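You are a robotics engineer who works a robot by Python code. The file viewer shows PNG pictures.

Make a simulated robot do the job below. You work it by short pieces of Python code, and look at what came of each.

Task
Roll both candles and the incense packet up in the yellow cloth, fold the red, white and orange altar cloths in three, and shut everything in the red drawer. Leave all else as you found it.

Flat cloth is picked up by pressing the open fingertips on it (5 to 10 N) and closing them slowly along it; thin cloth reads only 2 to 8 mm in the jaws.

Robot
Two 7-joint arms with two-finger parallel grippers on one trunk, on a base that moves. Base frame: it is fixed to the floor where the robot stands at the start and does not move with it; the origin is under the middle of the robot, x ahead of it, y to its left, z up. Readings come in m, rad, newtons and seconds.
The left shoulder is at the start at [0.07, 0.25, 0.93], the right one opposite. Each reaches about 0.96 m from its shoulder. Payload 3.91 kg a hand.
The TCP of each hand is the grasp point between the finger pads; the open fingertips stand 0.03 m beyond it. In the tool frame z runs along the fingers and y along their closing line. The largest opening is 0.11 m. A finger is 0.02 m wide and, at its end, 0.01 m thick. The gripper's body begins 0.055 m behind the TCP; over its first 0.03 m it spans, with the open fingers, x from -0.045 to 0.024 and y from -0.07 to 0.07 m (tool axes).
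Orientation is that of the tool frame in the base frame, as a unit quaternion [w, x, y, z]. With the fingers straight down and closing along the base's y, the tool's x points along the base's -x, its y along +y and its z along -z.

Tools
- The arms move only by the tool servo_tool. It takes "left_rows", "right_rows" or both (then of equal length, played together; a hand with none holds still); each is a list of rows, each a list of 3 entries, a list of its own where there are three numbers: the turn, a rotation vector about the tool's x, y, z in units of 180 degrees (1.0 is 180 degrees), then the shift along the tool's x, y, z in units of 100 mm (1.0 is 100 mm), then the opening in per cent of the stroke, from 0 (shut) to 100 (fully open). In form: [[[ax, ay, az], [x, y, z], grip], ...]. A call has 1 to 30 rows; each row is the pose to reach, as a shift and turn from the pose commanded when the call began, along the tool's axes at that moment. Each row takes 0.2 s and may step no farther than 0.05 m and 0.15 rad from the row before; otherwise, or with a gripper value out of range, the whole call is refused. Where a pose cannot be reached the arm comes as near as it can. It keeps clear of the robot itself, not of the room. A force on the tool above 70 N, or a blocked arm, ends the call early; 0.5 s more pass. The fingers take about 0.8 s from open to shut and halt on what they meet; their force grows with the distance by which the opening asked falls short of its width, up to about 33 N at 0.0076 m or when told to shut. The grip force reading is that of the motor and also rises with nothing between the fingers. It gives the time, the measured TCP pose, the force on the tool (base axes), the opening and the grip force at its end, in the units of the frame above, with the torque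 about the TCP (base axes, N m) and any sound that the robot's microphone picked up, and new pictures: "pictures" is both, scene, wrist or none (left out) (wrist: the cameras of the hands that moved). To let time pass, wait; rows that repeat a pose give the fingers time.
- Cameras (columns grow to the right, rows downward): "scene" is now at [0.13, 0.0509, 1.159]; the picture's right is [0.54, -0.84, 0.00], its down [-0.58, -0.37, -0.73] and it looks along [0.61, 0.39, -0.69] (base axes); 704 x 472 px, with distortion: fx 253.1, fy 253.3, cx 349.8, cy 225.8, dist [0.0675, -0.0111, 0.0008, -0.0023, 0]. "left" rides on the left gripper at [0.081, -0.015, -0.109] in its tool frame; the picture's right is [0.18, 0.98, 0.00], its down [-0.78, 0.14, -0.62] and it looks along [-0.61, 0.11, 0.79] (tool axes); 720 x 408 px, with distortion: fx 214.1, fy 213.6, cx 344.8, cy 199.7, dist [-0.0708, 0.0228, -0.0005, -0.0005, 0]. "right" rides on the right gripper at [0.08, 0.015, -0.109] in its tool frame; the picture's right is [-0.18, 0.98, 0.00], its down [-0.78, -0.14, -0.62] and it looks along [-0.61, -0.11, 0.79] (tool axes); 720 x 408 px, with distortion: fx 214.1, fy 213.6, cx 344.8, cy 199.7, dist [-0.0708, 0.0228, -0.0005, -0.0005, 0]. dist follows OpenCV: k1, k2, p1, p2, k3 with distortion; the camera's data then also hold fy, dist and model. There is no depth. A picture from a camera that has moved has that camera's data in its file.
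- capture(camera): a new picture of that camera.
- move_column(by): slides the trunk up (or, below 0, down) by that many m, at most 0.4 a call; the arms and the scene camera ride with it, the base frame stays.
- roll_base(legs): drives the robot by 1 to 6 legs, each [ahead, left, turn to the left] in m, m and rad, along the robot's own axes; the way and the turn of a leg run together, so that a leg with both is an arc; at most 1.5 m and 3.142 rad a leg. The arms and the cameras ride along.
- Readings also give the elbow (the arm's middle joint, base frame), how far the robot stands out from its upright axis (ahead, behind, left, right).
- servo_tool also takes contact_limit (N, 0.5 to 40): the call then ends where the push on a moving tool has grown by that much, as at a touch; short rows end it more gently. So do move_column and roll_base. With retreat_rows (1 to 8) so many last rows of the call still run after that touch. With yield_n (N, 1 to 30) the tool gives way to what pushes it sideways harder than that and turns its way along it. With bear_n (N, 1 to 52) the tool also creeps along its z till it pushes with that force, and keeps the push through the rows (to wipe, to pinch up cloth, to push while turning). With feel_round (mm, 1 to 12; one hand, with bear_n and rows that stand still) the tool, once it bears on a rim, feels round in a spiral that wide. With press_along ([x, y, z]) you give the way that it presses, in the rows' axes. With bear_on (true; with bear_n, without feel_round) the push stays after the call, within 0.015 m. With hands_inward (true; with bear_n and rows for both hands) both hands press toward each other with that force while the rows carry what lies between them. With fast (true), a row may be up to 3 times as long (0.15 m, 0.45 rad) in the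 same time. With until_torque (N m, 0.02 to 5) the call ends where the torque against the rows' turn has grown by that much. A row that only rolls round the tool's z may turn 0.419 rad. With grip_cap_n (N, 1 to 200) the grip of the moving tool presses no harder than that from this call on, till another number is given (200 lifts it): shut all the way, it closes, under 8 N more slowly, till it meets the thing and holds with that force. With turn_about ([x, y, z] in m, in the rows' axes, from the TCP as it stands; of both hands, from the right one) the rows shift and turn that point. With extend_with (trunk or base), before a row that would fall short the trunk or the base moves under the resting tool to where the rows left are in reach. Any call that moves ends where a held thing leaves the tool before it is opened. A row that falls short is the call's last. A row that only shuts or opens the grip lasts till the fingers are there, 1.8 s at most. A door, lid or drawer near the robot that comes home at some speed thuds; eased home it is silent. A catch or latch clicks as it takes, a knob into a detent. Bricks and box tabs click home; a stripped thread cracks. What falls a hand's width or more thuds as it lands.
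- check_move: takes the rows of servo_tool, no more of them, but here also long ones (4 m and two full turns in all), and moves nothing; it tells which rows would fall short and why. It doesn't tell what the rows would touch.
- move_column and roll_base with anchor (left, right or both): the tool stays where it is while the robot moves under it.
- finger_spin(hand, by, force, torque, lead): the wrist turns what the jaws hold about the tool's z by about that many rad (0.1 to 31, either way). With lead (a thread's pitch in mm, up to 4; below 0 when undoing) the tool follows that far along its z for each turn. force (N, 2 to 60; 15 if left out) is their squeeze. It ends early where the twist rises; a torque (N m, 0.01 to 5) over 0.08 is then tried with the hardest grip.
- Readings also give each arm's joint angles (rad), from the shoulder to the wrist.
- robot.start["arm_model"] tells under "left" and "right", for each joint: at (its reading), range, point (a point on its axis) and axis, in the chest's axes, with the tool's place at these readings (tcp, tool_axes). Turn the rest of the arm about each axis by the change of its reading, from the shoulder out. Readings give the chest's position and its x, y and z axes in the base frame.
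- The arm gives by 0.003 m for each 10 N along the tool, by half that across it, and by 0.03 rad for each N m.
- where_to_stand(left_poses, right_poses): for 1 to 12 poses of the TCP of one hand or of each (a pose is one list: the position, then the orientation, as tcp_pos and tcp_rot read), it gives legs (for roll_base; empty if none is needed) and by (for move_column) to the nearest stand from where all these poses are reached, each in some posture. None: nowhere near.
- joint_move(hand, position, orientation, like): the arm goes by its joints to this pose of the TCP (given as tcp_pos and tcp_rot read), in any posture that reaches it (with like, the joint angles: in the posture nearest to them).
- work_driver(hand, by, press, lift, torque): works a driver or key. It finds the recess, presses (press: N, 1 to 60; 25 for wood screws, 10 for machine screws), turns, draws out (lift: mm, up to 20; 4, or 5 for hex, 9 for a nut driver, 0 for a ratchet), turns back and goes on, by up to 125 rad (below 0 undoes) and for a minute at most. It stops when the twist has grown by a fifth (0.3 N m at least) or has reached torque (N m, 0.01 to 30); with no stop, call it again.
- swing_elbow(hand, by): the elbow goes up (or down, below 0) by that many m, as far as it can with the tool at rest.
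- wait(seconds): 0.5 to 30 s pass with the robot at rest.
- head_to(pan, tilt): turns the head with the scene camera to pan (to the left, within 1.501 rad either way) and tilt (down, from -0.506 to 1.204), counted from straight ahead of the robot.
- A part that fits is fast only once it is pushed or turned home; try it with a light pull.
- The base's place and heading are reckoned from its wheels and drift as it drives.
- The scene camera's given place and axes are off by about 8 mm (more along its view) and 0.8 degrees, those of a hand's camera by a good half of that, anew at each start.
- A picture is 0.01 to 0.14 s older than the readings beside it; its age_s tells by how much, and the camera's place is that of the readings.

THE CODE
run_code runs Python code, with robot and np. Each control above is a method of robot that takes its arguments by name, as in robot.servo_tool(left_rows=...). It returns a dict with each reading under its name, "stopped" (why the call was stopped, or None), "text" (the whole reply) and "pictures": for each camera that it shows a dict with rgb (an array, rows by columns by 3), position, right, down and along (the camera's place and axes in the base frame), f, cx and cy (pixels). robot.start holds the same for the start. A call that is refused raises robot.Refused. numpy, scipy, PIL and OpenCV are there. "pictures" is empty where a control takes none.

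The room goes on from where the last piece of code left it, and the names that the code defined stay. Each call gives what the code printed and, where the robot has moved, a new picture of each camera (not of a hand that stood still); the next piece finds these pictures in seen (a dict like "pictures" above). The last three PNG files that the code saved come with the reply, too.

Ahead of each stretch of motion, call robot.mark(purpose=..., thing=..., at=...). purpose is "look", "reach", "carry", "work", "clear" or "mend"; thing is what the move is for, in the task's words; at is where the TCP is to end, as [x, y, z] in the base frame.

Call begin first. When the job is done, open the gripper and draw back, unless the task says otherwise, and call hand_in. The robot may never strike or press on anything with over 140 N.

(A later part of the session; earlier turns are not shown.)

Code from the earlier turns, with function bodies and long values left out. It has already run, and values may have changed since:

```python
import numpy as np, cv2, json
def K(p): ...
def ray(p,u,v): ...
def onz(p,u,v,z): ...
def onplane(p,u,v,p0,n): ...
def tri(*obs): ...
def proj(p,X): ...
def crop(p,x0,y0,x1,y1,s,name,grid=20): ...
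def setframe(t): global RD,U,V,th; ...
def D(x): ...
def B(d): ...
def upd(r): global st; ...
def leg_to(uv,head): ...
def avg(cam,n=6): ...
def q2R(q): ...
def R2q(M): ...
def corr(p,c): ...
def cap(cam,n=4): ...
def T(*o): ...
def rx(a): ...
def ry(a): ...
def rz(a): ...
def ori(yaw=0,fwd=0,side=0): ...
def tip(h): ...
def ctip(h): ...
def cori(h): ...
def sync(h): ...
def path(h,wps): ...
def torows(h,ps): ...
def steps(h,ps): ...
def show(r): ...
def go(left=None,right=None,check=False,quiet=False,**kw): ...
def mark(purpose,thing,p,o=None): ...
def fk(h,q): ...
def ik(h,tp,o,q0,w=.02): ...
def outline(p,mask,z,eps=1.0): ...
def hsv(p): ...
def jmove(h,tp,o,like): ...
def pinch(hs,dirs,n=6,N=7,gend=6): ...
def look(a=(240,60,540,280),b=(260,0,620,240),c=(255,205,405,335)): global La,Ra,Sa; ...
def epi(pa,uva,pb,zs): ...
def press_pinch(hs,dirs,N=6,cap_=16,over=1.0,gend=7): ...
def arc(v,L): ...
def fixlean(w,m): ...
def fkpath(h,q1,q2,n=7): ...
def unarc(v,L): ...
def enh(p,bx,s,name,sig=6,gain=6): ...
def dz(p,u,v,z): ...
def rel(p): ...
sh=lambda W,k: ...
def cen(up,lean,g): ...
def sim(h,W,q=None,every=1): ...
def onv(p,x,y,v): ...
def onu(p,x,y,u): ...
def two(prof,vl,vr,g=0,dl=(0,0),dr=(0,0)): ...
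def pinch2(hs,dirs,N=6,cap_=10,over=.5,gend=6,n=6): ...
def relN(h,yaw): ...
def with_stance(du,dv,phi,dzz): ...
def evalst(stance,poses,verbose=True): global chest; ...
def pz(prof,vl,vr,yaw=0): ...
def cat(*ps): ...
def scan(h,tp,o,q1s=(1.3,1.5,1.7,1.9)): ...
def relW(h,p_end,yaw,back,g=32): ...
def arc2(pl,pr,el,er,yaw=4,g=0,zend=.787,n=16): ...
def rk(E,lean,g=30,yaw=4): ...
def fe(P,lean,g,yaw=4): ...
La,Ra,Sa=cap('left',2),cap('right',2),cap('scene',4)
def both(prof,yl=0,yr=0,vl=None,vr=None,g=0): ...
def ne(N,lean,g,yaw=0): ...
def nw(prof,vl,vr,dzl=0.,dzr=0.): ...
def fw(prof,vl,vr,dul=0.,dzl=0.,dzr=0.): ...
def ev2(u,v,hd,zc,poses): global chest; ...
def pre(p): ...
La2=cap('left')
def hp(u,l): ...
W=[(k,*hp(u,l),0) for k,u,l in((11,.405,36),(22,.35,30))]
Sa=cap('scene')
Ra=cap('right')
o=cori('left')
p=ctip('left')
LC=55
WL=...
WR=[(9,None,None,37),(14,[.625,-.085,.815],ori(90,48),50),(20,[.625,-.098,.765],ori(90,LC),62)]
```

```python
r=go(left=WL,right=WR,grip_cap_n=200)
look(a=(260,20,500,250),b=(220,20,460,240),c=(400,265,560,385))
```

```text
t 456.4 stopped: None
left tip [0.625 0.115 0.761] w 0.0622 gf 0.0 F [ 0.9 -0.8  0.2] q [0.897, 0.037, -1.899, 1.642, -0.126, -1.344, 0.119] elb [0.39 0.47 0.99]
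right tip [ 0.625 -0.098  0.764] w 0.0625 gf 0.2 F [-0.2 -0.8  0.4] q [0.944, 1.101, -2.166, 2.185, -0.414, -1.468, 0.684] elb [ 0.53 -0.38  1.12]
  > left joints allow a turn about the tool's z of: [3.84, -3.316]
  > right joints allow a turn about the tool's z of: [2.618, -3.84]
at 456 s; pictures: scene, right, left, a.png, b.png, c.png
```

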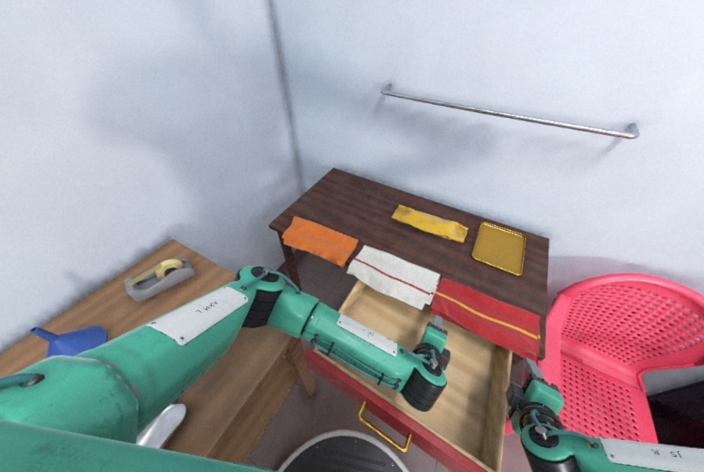

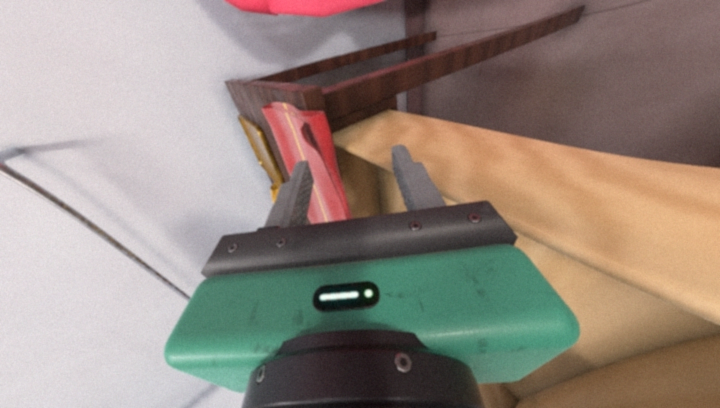

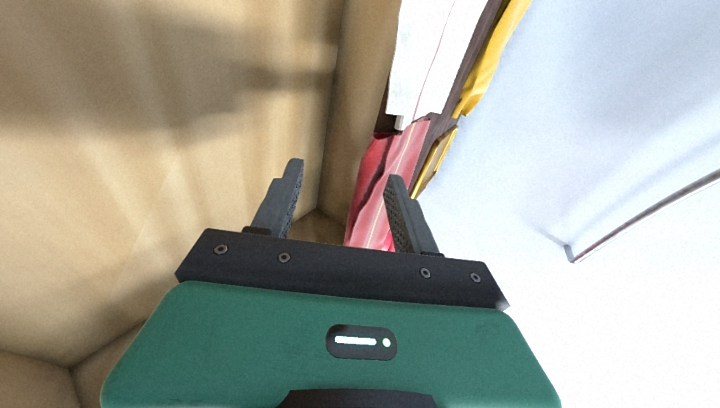

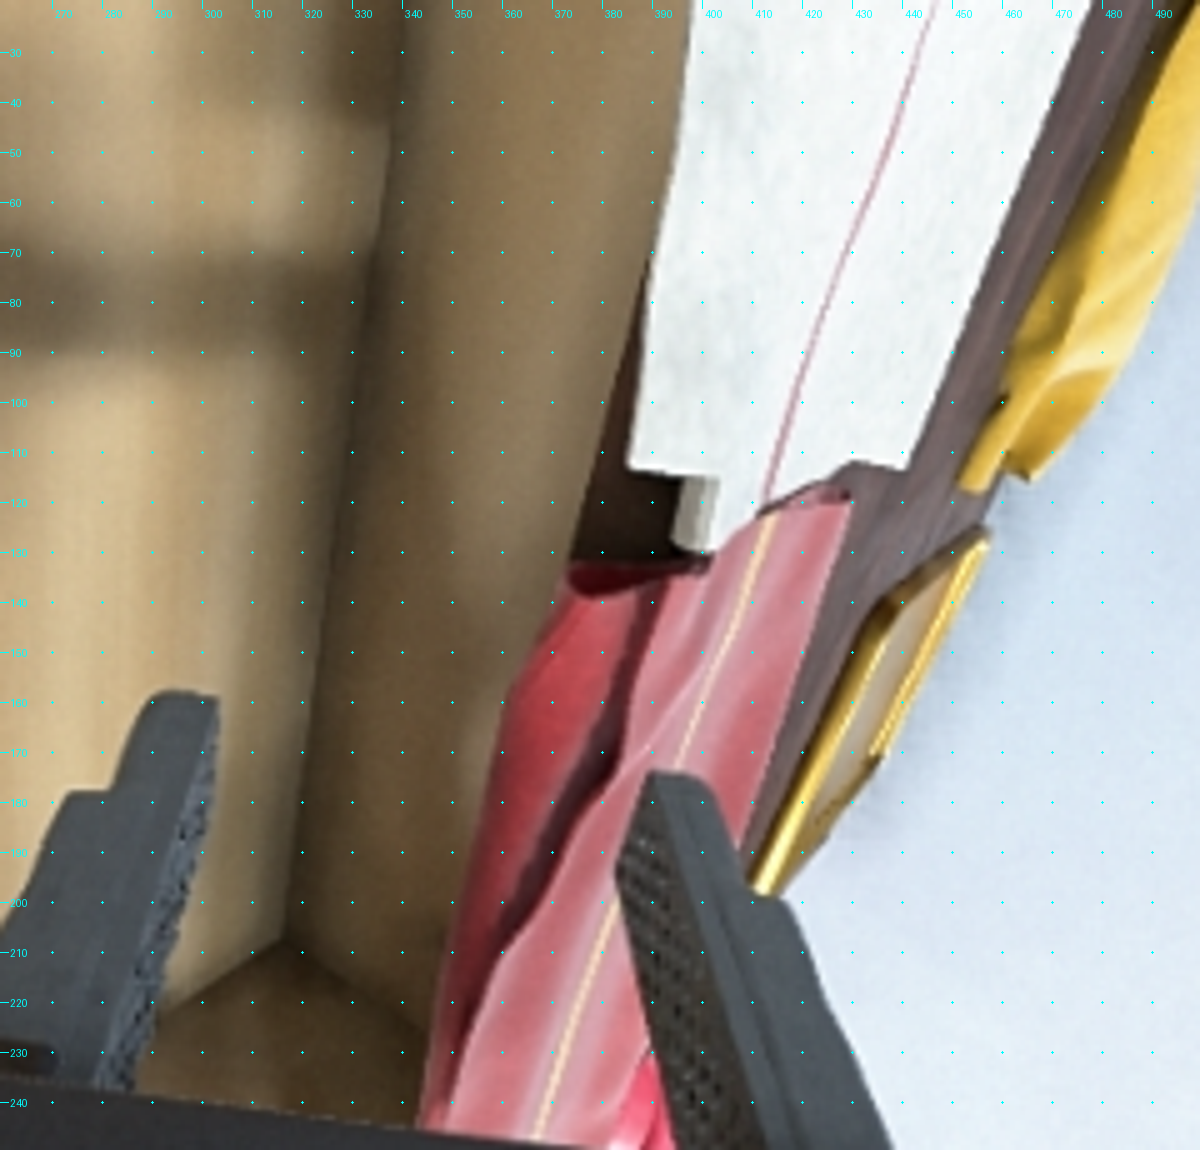

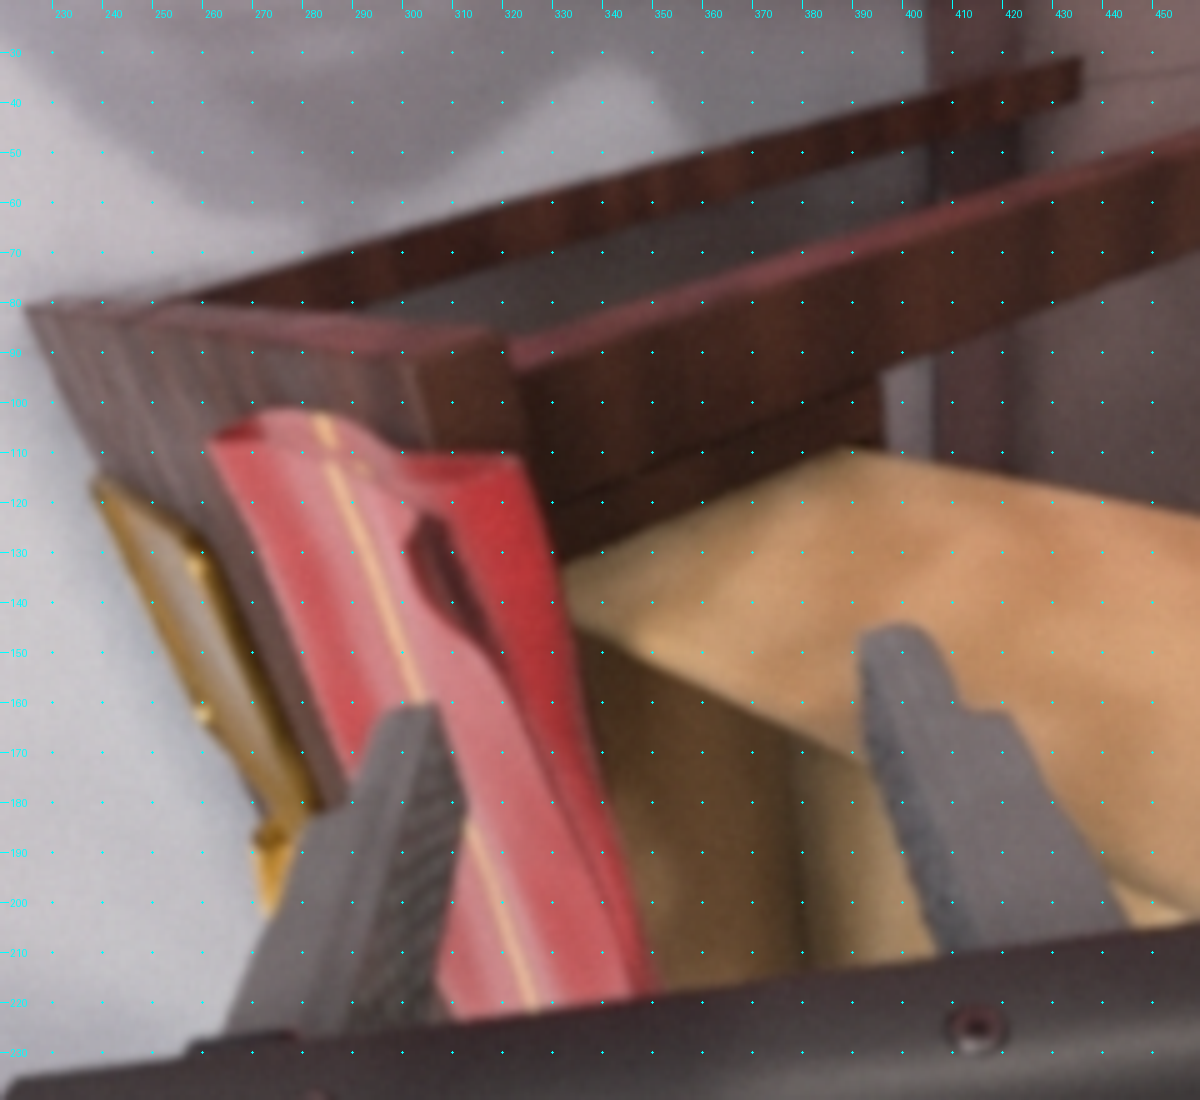

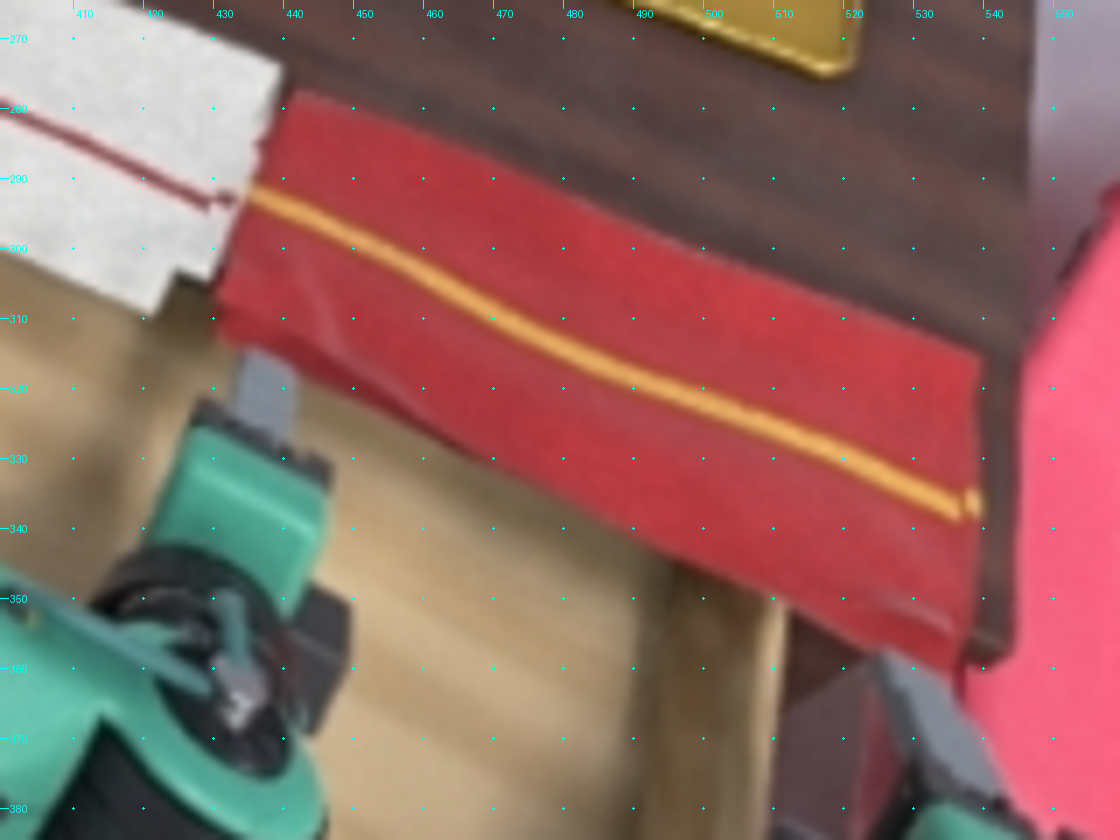

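```python
sync('left');sync('right')
print('L apex',T((La,375,135),(La2,418,186)),T((Sa,430.5,312.5),(La,375,135)),'hem',T((Sa,430.5,307),(La,393,134)),T((La,393,134),(La2,438,182)))
print('R hem',T((Sa,535.5,355),(Ra,305,122)),'apex',T((Sa,535,362),(Ra,322,111)),onv(Ra,322,111,-.122),'desk corner',T((Sa,543.5,358),(Ra,302,91)),dz(Ra,302,91,.76))
print('floor corners',onv(La,316,208,-.077),onv(La,71,369,-.077),'slab low',onu(La,381,100,.695),'white apex',onv(La,396,128,.148),'white hem',onv(La,385,112,.162))
print('R wall top',onv(Ra,350,150,-.089),onv(Ra,460,202,-.089),'hem curl',onv(Ra,302,131,-.105),onv(Ra,317,152,-.075))
```

```text
L apex (array([0.68 , 0.133, 0.754]), [0.0004, 0.0004]) (array([0.666, 0.135, 0.758]), [0.0025, 0.0025]) hem (array([0.674, 0.14 , 0.771]), [0.0015, 0.0015]) (array([0.684, 0.14 , 0.768]), [0.0015, 0.0015])
R hem (array([ 0.683, -0.121,  0.769]), [0.0023, 0.0023]) apex (array([ 0.674, -0.127,  0.754]), [0.0021, 0.0021]) [ 0.685 -0.122  0.747] desk corner (array([ 0.693, -0.143,  0.758]), [0.0012, 0.0012]) [ 0.687 -0.144  0.76 ]
floor corners [ 0.761 -0.077  0.635] [ 0.43  -0.077  0.635] slab low [0.695 0.159 0.743] white apex [0.67  0.148 0.774] white hem [0.648 0.162 0.77 ]
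R wall top [ 0.653 -0.089  0.744] [ 0.543 -0.089  0.745] hem curl [ 0.705 -0.105  0.765] [ 0.709 -0.075  0.754]
at 456 s; pictures: none, as the robot has not moved
```

```python
def lo(u,v,z,l,g): return np.array([u,v,z])+ori(-90,l)[:,1]*g/2000
def clampW(vl,vr,ul=.685,ur=.683,zl=.7665,zr=.7645,l=47,z0=.739,g0=64):
    W={}
    for h,v,u,zt,y in(('left',vl,ul,zl,-90),('right',vr,ur,zr,90)):
        s_=np.sin(np.radians(l));g1=(zt-z0)/s_*1000;o=ori(y,l)
        W[h]=[(2,lo(.63,v,z0,l+3,g0),ori(y,l+3),g0),(6,lo(u,v,z0,l,g0),o,g0),(10,lo(u,v,z0,l,g1),o,g1),(16,lo(u,v,zt-.003,l,4),o,4),(18,lo(u,v,zt-.001,l,2),o,0)]
    return W
W=clampW(.116,-.102)
r=go(**W,grip_cap_n=200)
look(a=(280,60,480,250),b=(240,50,440,230),c=(400,265,560,385))
```

```text
t 470.0 stopped: None
left tip [0.686 0.116 0.766] w 0.0052 gf 7.3 F [ 0.7 -1.   0.1] q [0.969, -0.007, -1.803, 1.504, 0.115, -1.218, -0.014] elb [0.41 0.46 1.01]
right tip [ 0.684 -0.102  0.765] w 0.0059 gf 12.2 F [ 0.3 -0.3  1.6] q [1.091, 1.157, -2.115, 2.126, -0.147, -1.218, 0.546] elb [ 0.54 -0.39  1.15]
  > left joints allow a turn about the tool's z of: [3.665, -2.618]
  > right joints allow a turn about the tool's z of: [2.793, -3.665]
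at 470 s; pictures: scene, right, left, a.png, b.png, c.png
```

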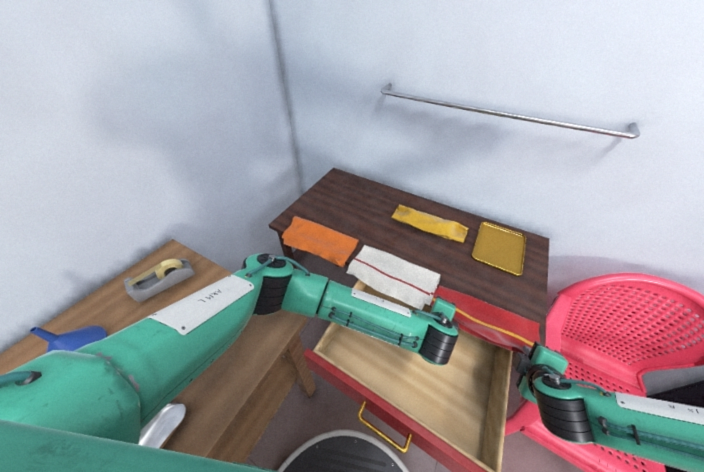

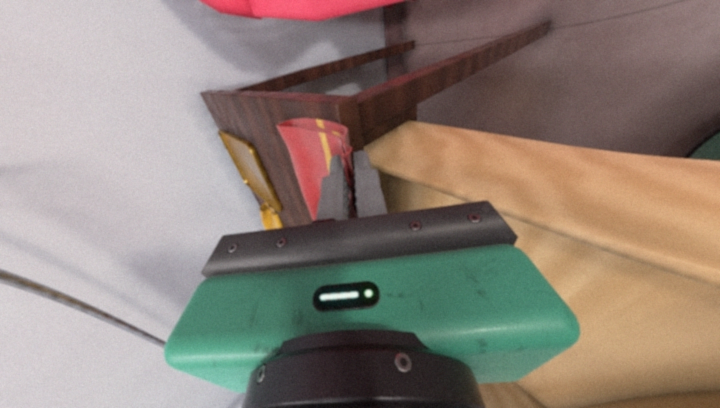

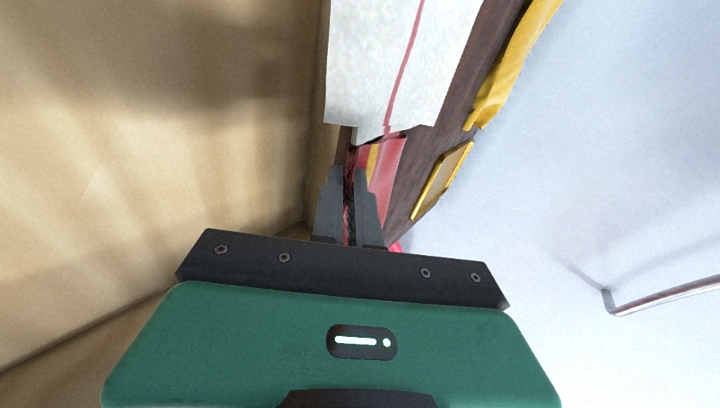

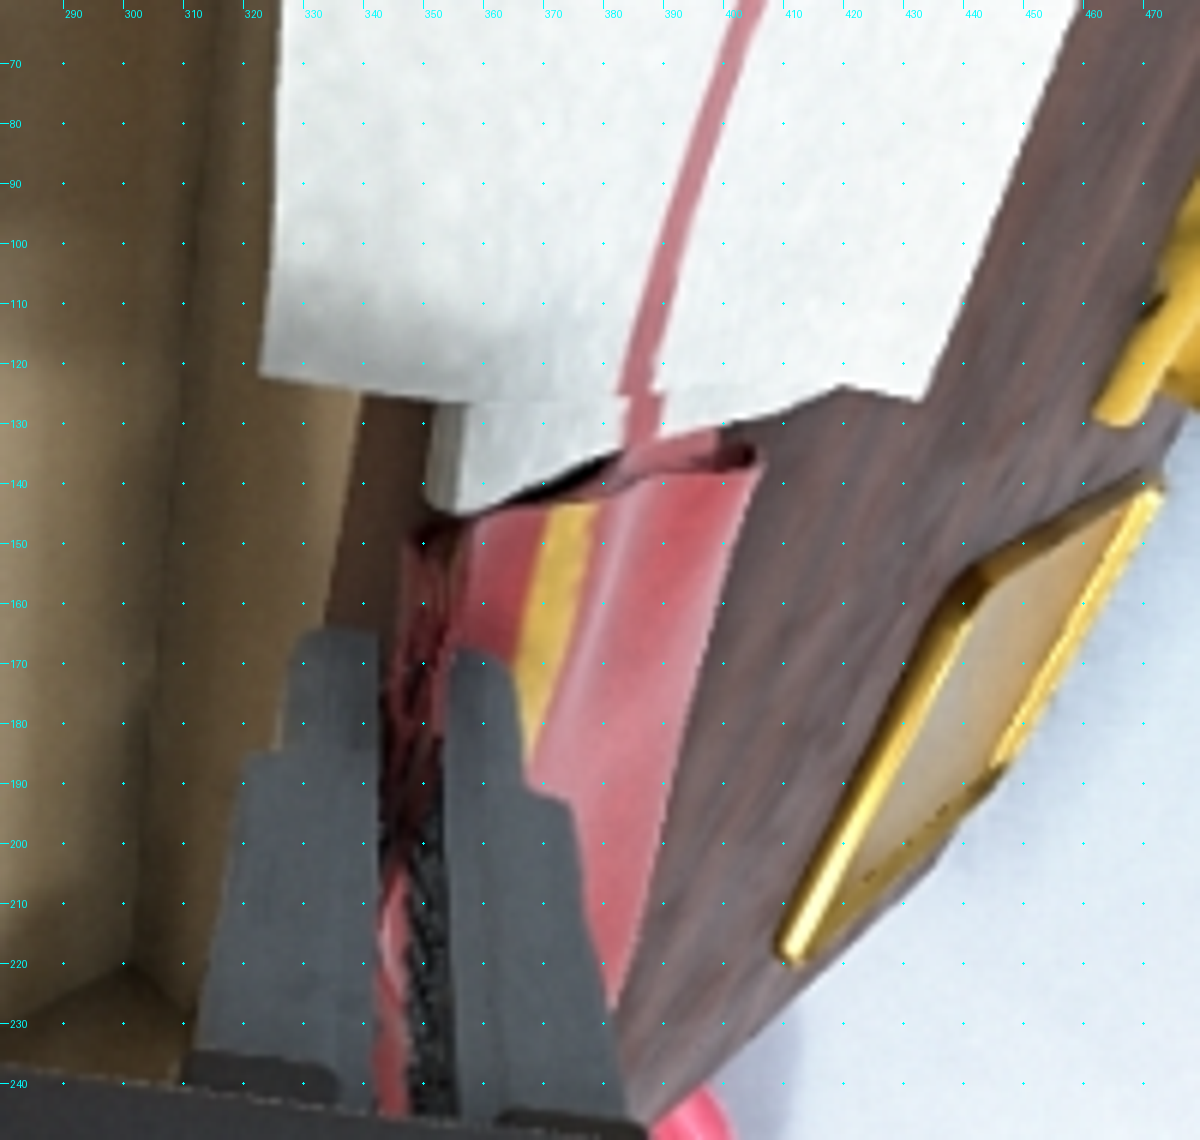

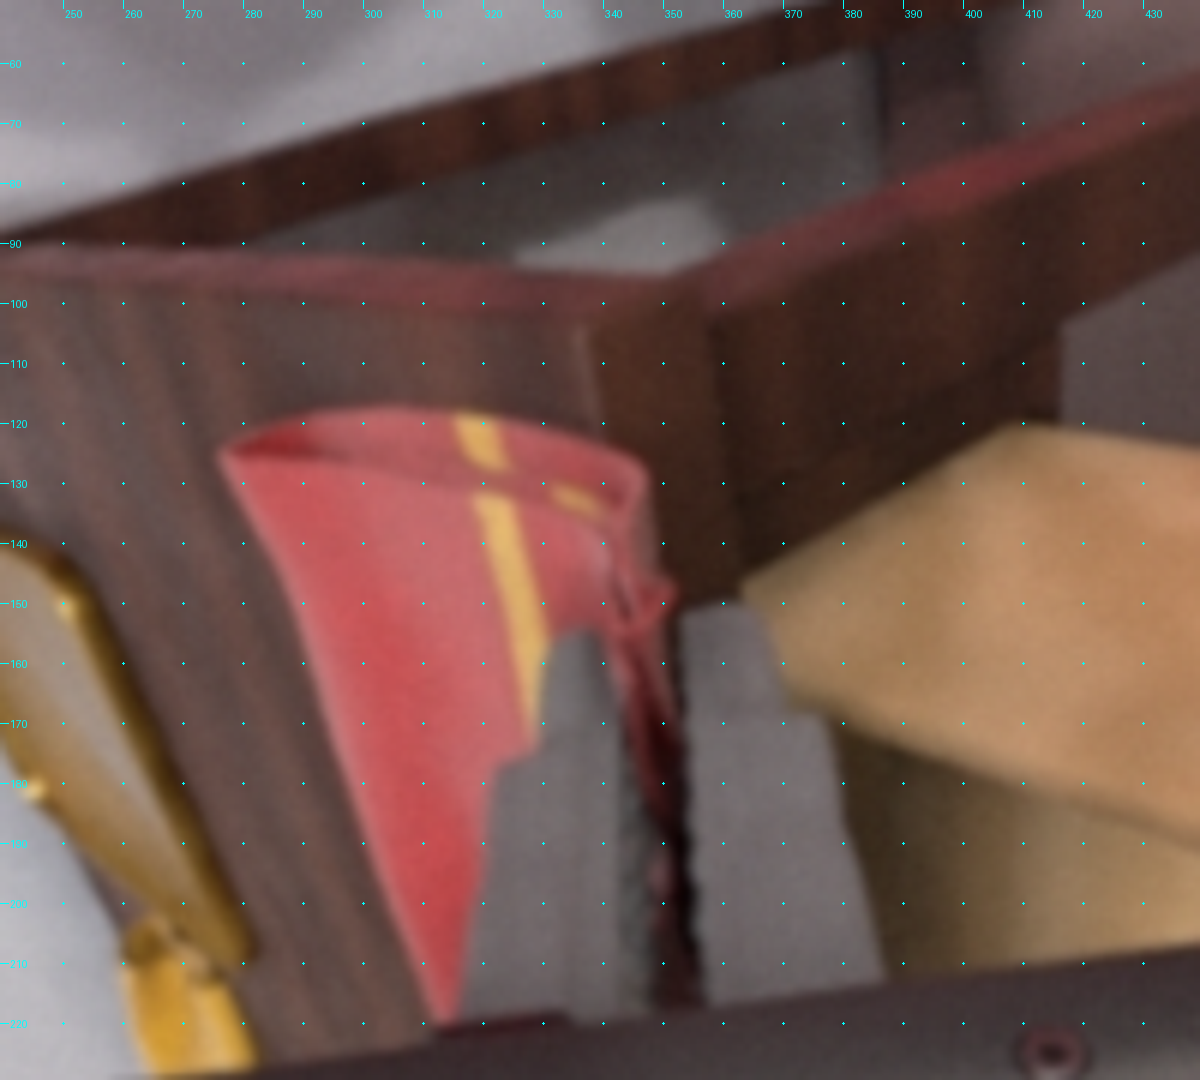

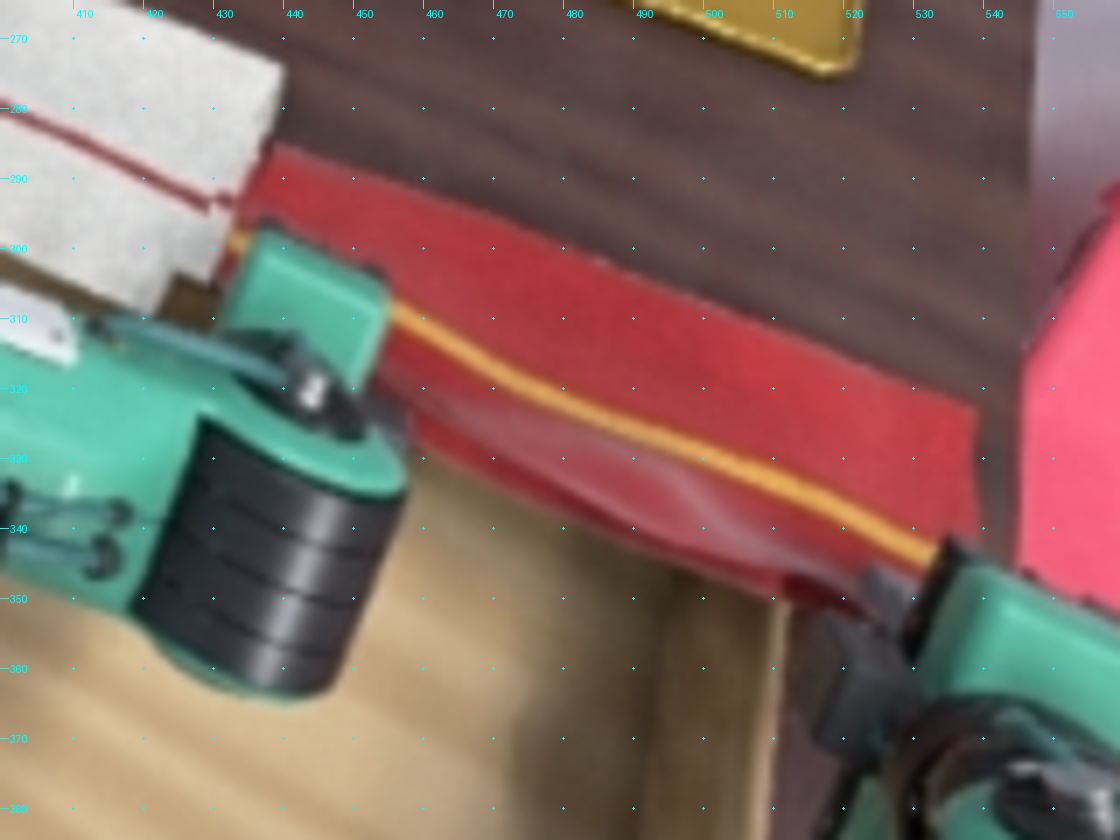

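```python
def carryW(prof,vl,vr,g=0):
    "prof rows: (row,u,dv,z,lean)"
    return dict(left=[(k,[u,vl+d,z],ori(-90,l),g) for k,u,d,z,l in prof],right=[(k,[u,vr+d,z],ori(90,l),g) for k,u,d,z,l in prof])
W=carryW([(4,.66,0,.795,46),(8,.605,.008,.826,42),(12,.582,.06,.83,39),(18,.585,.138,.785,37)],.116,-.102)
for h in W: sim(h,W[h],every=3)
go(**W,check=True)
```

```text
l 3 [0.669 0.116 0.786] [ 0.984  0.013 -1.791  1.59   0.144 -1.283 -0.021] 0.0 elb [0.413 0.465 1.017] wr [0.51  0.116 0.938]
l 6 [0.632 0.118 0.813] [ 1.001  0.047 -1.777  1.74   0.193 -1.398 -0.025] 0.0 elb [0.412 0.479 1.023] wr [0.479 0.118 0.972]
l 9 [0.597 0.132 0.828] [ 1.006  0.097 -1.769  1.868  0.238 -1.478 -0.023] 0.0 elb [0.406 0.498 1.025] wr [0.452 0.132 0.993]
l 12 [0.582 0.176 0.83 ] [ 1.026  0.213 -1.764  1.966  0.278 -1.463 -0.041] 0.0 elb [0.39  0.541 1.034] wr [0.443 0.176 1.001]
l 15 [0.583 0.225 0.807] [ 1.026  0.33  -1.783  1.976  0.271 -1.359 -0.064] 0.0 elb [0.366 0.581 1.04 ] wr [0.448 0.225 0.981]
l 18 [0.585 0.254 0.785] [ 1.019  0.393 -1.8    1.951  0.265 -1.276 -0.081] 0.0 elb [0.35  0.601 1.041] wr [0.453 0.254 0.961]
r 3 [ 0.668 -0.102  0.786] [ 1.112  1.194 -2.114  2.202 -0.125 -1.247  0.518] 0.0 elb [ 0.53  -0.4    1.157] wr [ 0.509 -0.102  0.938]
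r 6 [ 0.632 -0.1    0.813] [ 1.127  1.242 -2.121  2.335 -0.091 -1.314  0.478] 0.0 elb [ 0.519 -0.412  1.167] wr [ 0.48  -0.1    0.972]
r 9 [ 0.597 -0.086  0.828] [ 1.119  1.224 -2.123  2.43  -0.051 -1.405  0.473] 0.0 elb [ 0.523 -0.408  1.163] wr [ 0.452 -0.086  0.993]
r 12 [ 0.582 -0.042  0.83 ] [ 1.11   1.076 -2.077  2.444  0.056 -1.53   0.5  ] 0.0 elb [ 0.558 -0.366  1.139] wr [ 0.444 -0.042  1.001]
r 15 [0.583 0.007 0.807] [ 1.077  0.905 -2.029  2.353  0.129 -1.587  0.539] 0.0 elb [ 0.588 -0.312  1.107] wr [0.448 0.007 0.981]
r 18 [0.585 0.036 0.785] [ 1.05   0.809 -2.006  2.27   0.164 -1.586  0.556] 0.0 elb [ 0.598 -0.28   1.088] wr [0.453 0.036 0.961]
left steps 0.02 0.017
right steps 0.02 0.017
every row is in reach
at 470 s; pictures: scene
```

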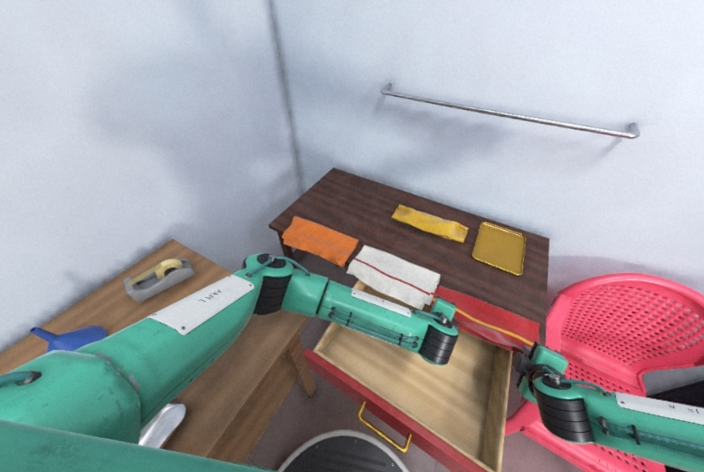

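```python
print(tip('left'),tip('right'))
mark('carry','red cloth',[.58,.254,.65],ori(-90,32))
r=go(**W)
look(a=(220,40,460,250),b=(240,30,480,230),c=(340,260,540,420))
```

```text
[0.686 0.116 0.766] [ 0.684 -0.102  0.765]
t 474.8 stopped: None
left tip [0.586 0.254 0.785] w 0.0052 gf 7.0 F [ 0.9 -0.7  0.2] q [1.018, 0.389, -1.794, 1.955, 0.267, -1.285, -0.086] elb [0.35 0.6  1.04]
right tip [0.586 0.036 0.786] w 0.0048 gf 32.9 F [-0.1 -0.5  0. ] q [1.063, 0.813, -2.021, 2.278, 0.162, -1.583, 0.564] elb [ 0.6  -0.28  1.09]
  > left joints allow a turn about the tool's z of: [3.84, -4.014]
  > right joints allow a turn about the tool's z of: [4.189, -4.014]
at 475 s; pictures: scene, right, left, a.png, b.png, c.png
```

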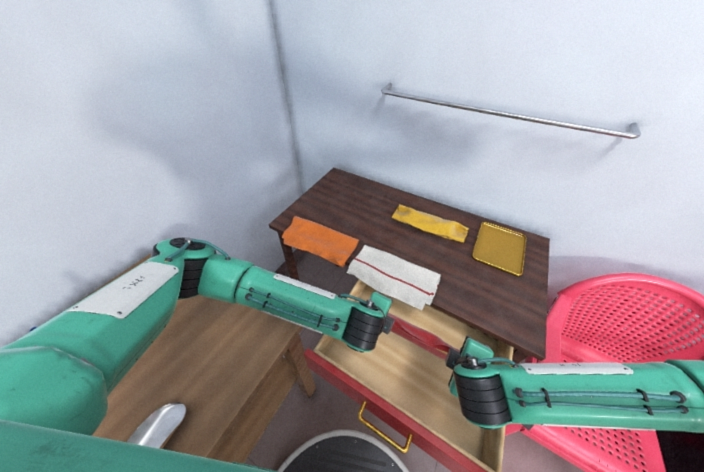

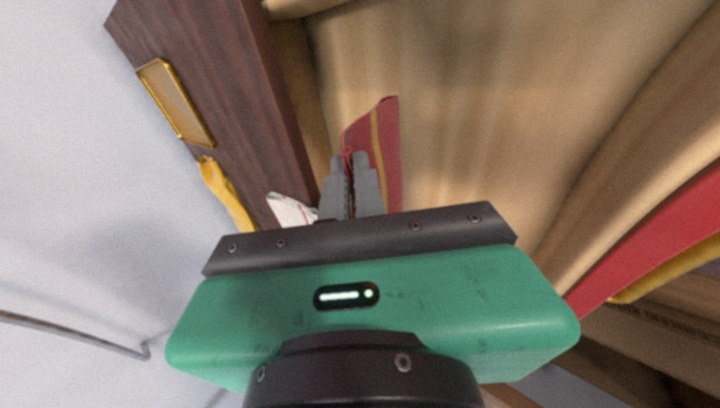

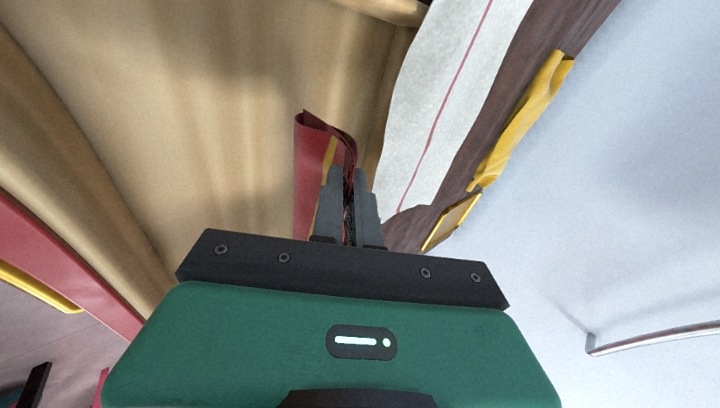

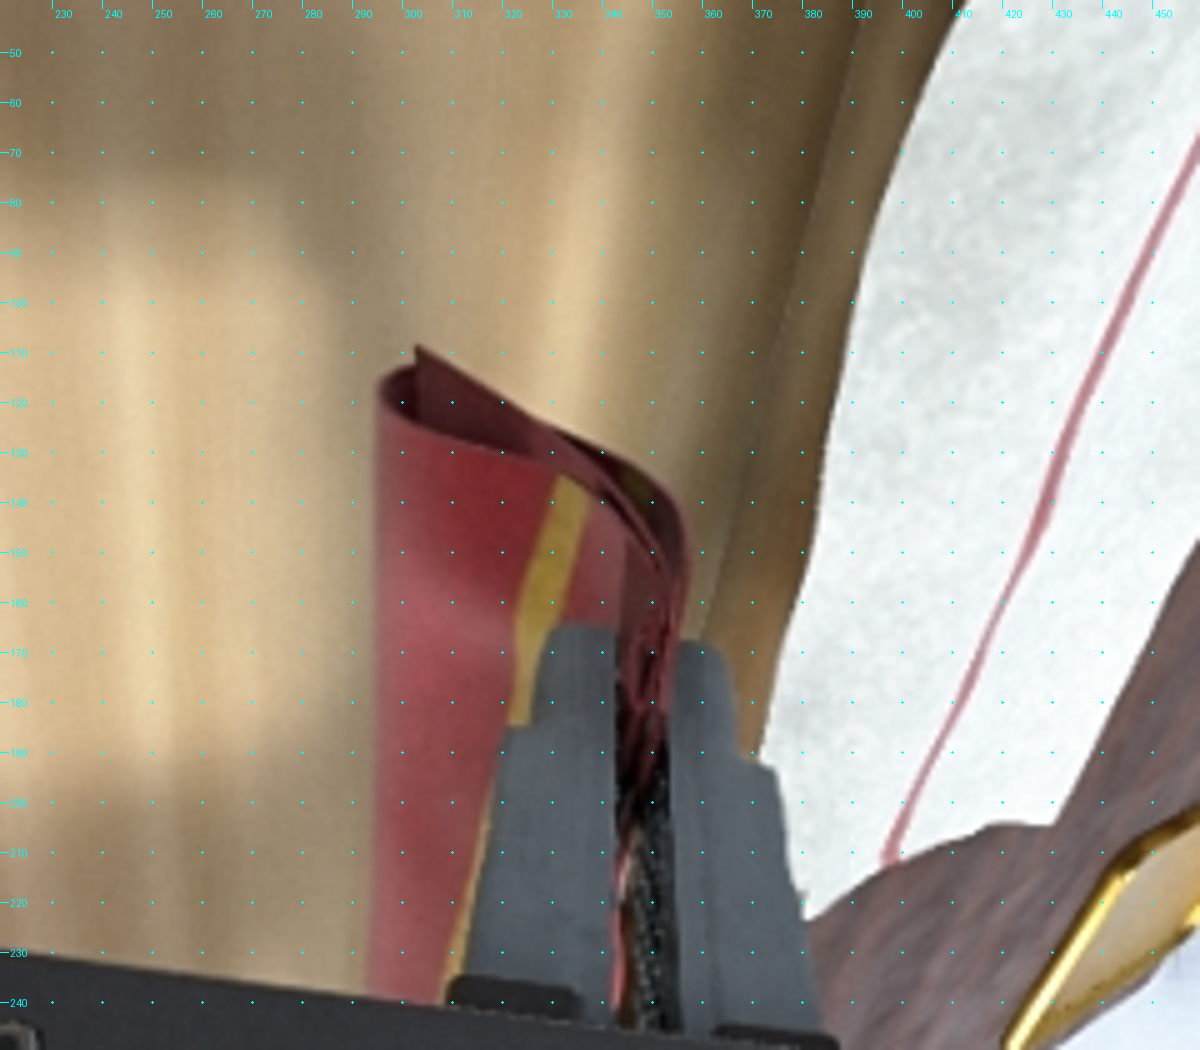

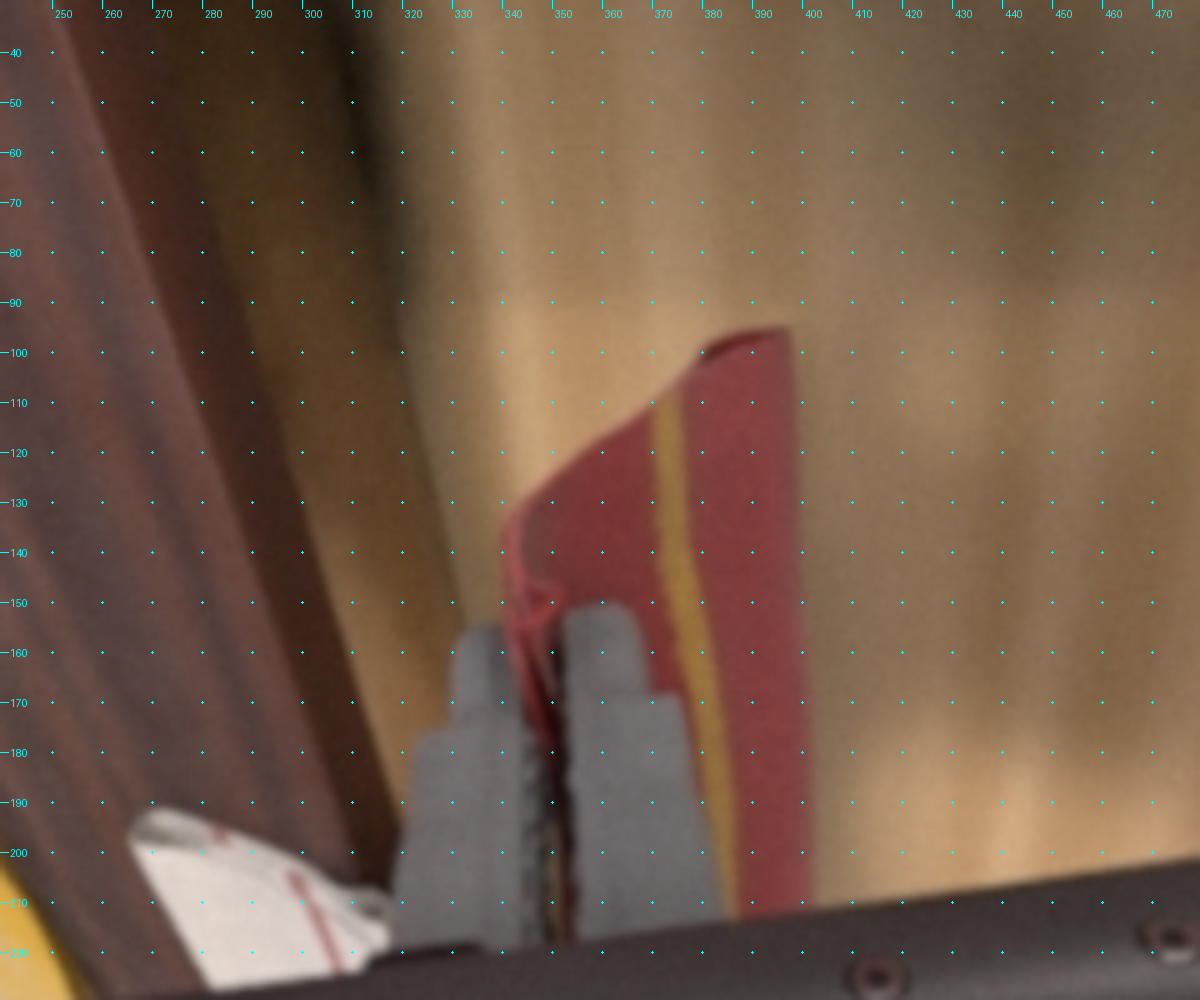

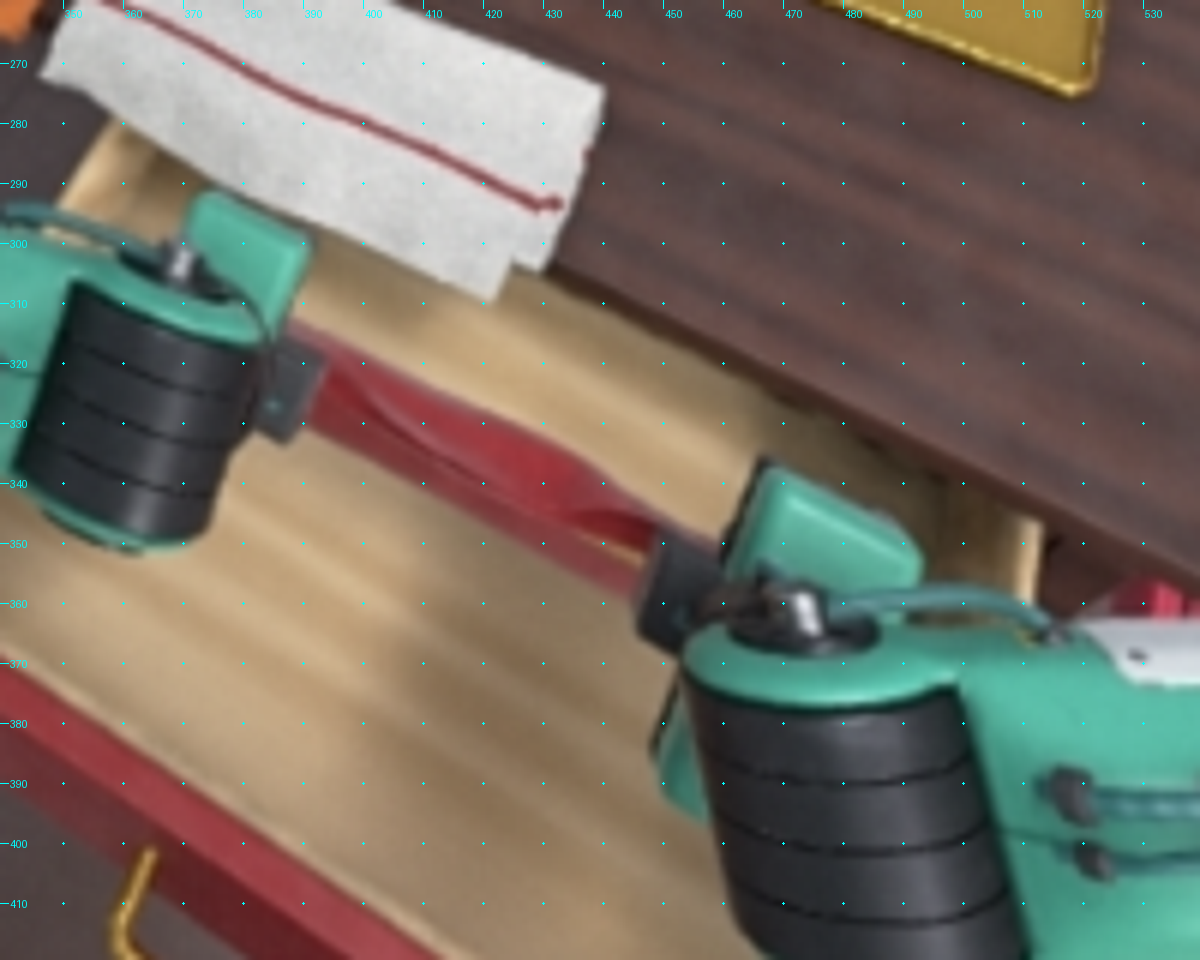

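```python
print(onv(La,297,118,.279),onv(La,303,110,.279),onv(Ra,394,96,.014),T((La,294,230),(Sa,410,339)))
def layW(zf,vl,vr,L=.087,ue=.575,le=33):
    zt=zf+L
    return carryW([(3,.612,0,zt+.028,42),(7,.645,0,zt+.008,47),(8,.645,0,zt+.007,47),(11,.625,0,zt-.008,44),(14,.600,0,zf+.052,39),(17,.582,0,zf+.027,35),(20,ue,0,zf+.014,le)],vl,vr)
W=layW(.635,.254,.036)
for h in W: sim(h,W[h],every=4)
go(**W,check=True)
```

```text
[0.573 0.279 0.733] [0.588 0.279 0.715] [0.589 0.014 0.698] (array([0.571, 0.159, 0.741]), [0.0004, 0.0004])
l 4 [0.622 0.254 0.743] [ 0.956  0.351 -1.821  1.782  0.088 -1.154 -0.033] 0.0 elb [0.347 0.584 1.017] wr [0.471 0.254 0.903]
l 8 [0.645 0.254 0.729] [ 0.931  0.324 -1.822  1.692 -0.004 -1.093  0.003] 0.0 elb [0.347 0.573 1.008] wr [0.484 0.254 0.879]
l 12 [0.617 0.254 0.706] [ 0.911  0.334 -1.842  1.706  0.051 -1.102 -0.012] 0.0 elb [0.34  0.575 1.002] wr [0.469 0.254 0.869]
l 16 [0.587 0.254 0.669] [ 0.879  0.332 -1.867  1.678  0.121 -1.085 -0.033] 0.0 elb [0.333 0.572 0.992] wr [0.456 0.254 0.846]
l 20 [0.575 0.254 0.649] [ 0.866  0.323 -1.877  1.646  0.171 -1.065 -0.052] 0.0 elb [0.332 0.567 0.988] wr [0.455 0.254 0.833]
r 4 [0.622 0.036 0.743] [ 1.018  0.771 -2.056  2.106  0.027 -1.521  0.604] 0.0 elb [ 0.597 -0.268  1.074] wr [0.471 0.036 0.903]
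r 8 [0.645 0.036 0.729] [ 1.005  0.752 -2.066  2.025 -0.036 -1.498  0.624] 0.0 elb [ 0.597 -0.262  1.068] wr [0.484 0.036 0.879]
r 12 [0.617 0.036 0.706] [ 0.968  0.736 -2.07   2.021  0.001 -1.473  0.637] 0.0 elb [ 0.592 -0.258  1.057] wr [0.469 0.036 0.869]
r 16 [0.587 0.036 0.669] [ 0.917  0.71  -2.074  1.977  0.047 -1.407  0.652] 0.0 elb [ 0.585 -0.252  1.04 ] wr [0.456 0.036 0.846]
r 20 [0.575 0.036 0.649] [ 0.896  0.697 -2.074  1.942  0.081 -1.355  0.652] 0.0 elb [ 0.582 -0.249  1.033] wr [0.455 0.036 0.834]
left steps 0.019 0.029
right steps 0.019 0.029
every row is in reach
at 475 s; pictures: scene
```

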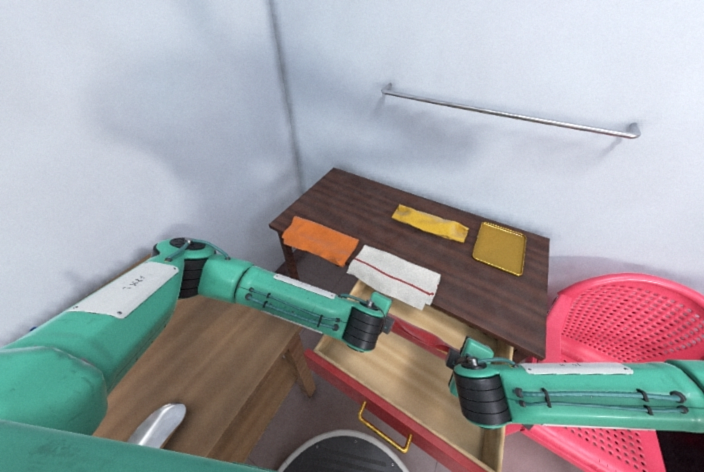

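```python
r=go(**W)
look(a=(260,40,500,250),b=(200,30,440,230),c=(340,260,540,420))
```

```text
t 479.9 stopped: None
left tip [0.575 0.254 0.649] w 0.0052 gf 6.9 F [ 0.9 -0.6  0.4] q [0.866, 0.323, -1.876, 1.649, 0.173, -1.068, -0.054] elb [0.33 0.57 0.99]
right tip [0.575 0.035 0.649] w 0.0048 gf 33.0 F [ 0.  -0.3  0.4] q [0.894, 0.702, -2.07, 1.944, 0.082, -1.356, 0.651] elb [ 0.58 -0.25  1.04]
  > left joints allow a turn about the tool's z of: [3.665, -4.014]
  > right joints allow a turn about the tool's z of: [4.014, -4.014]
at 480 s; pictures: scene, right, left, a.png, b.png, c.png
```

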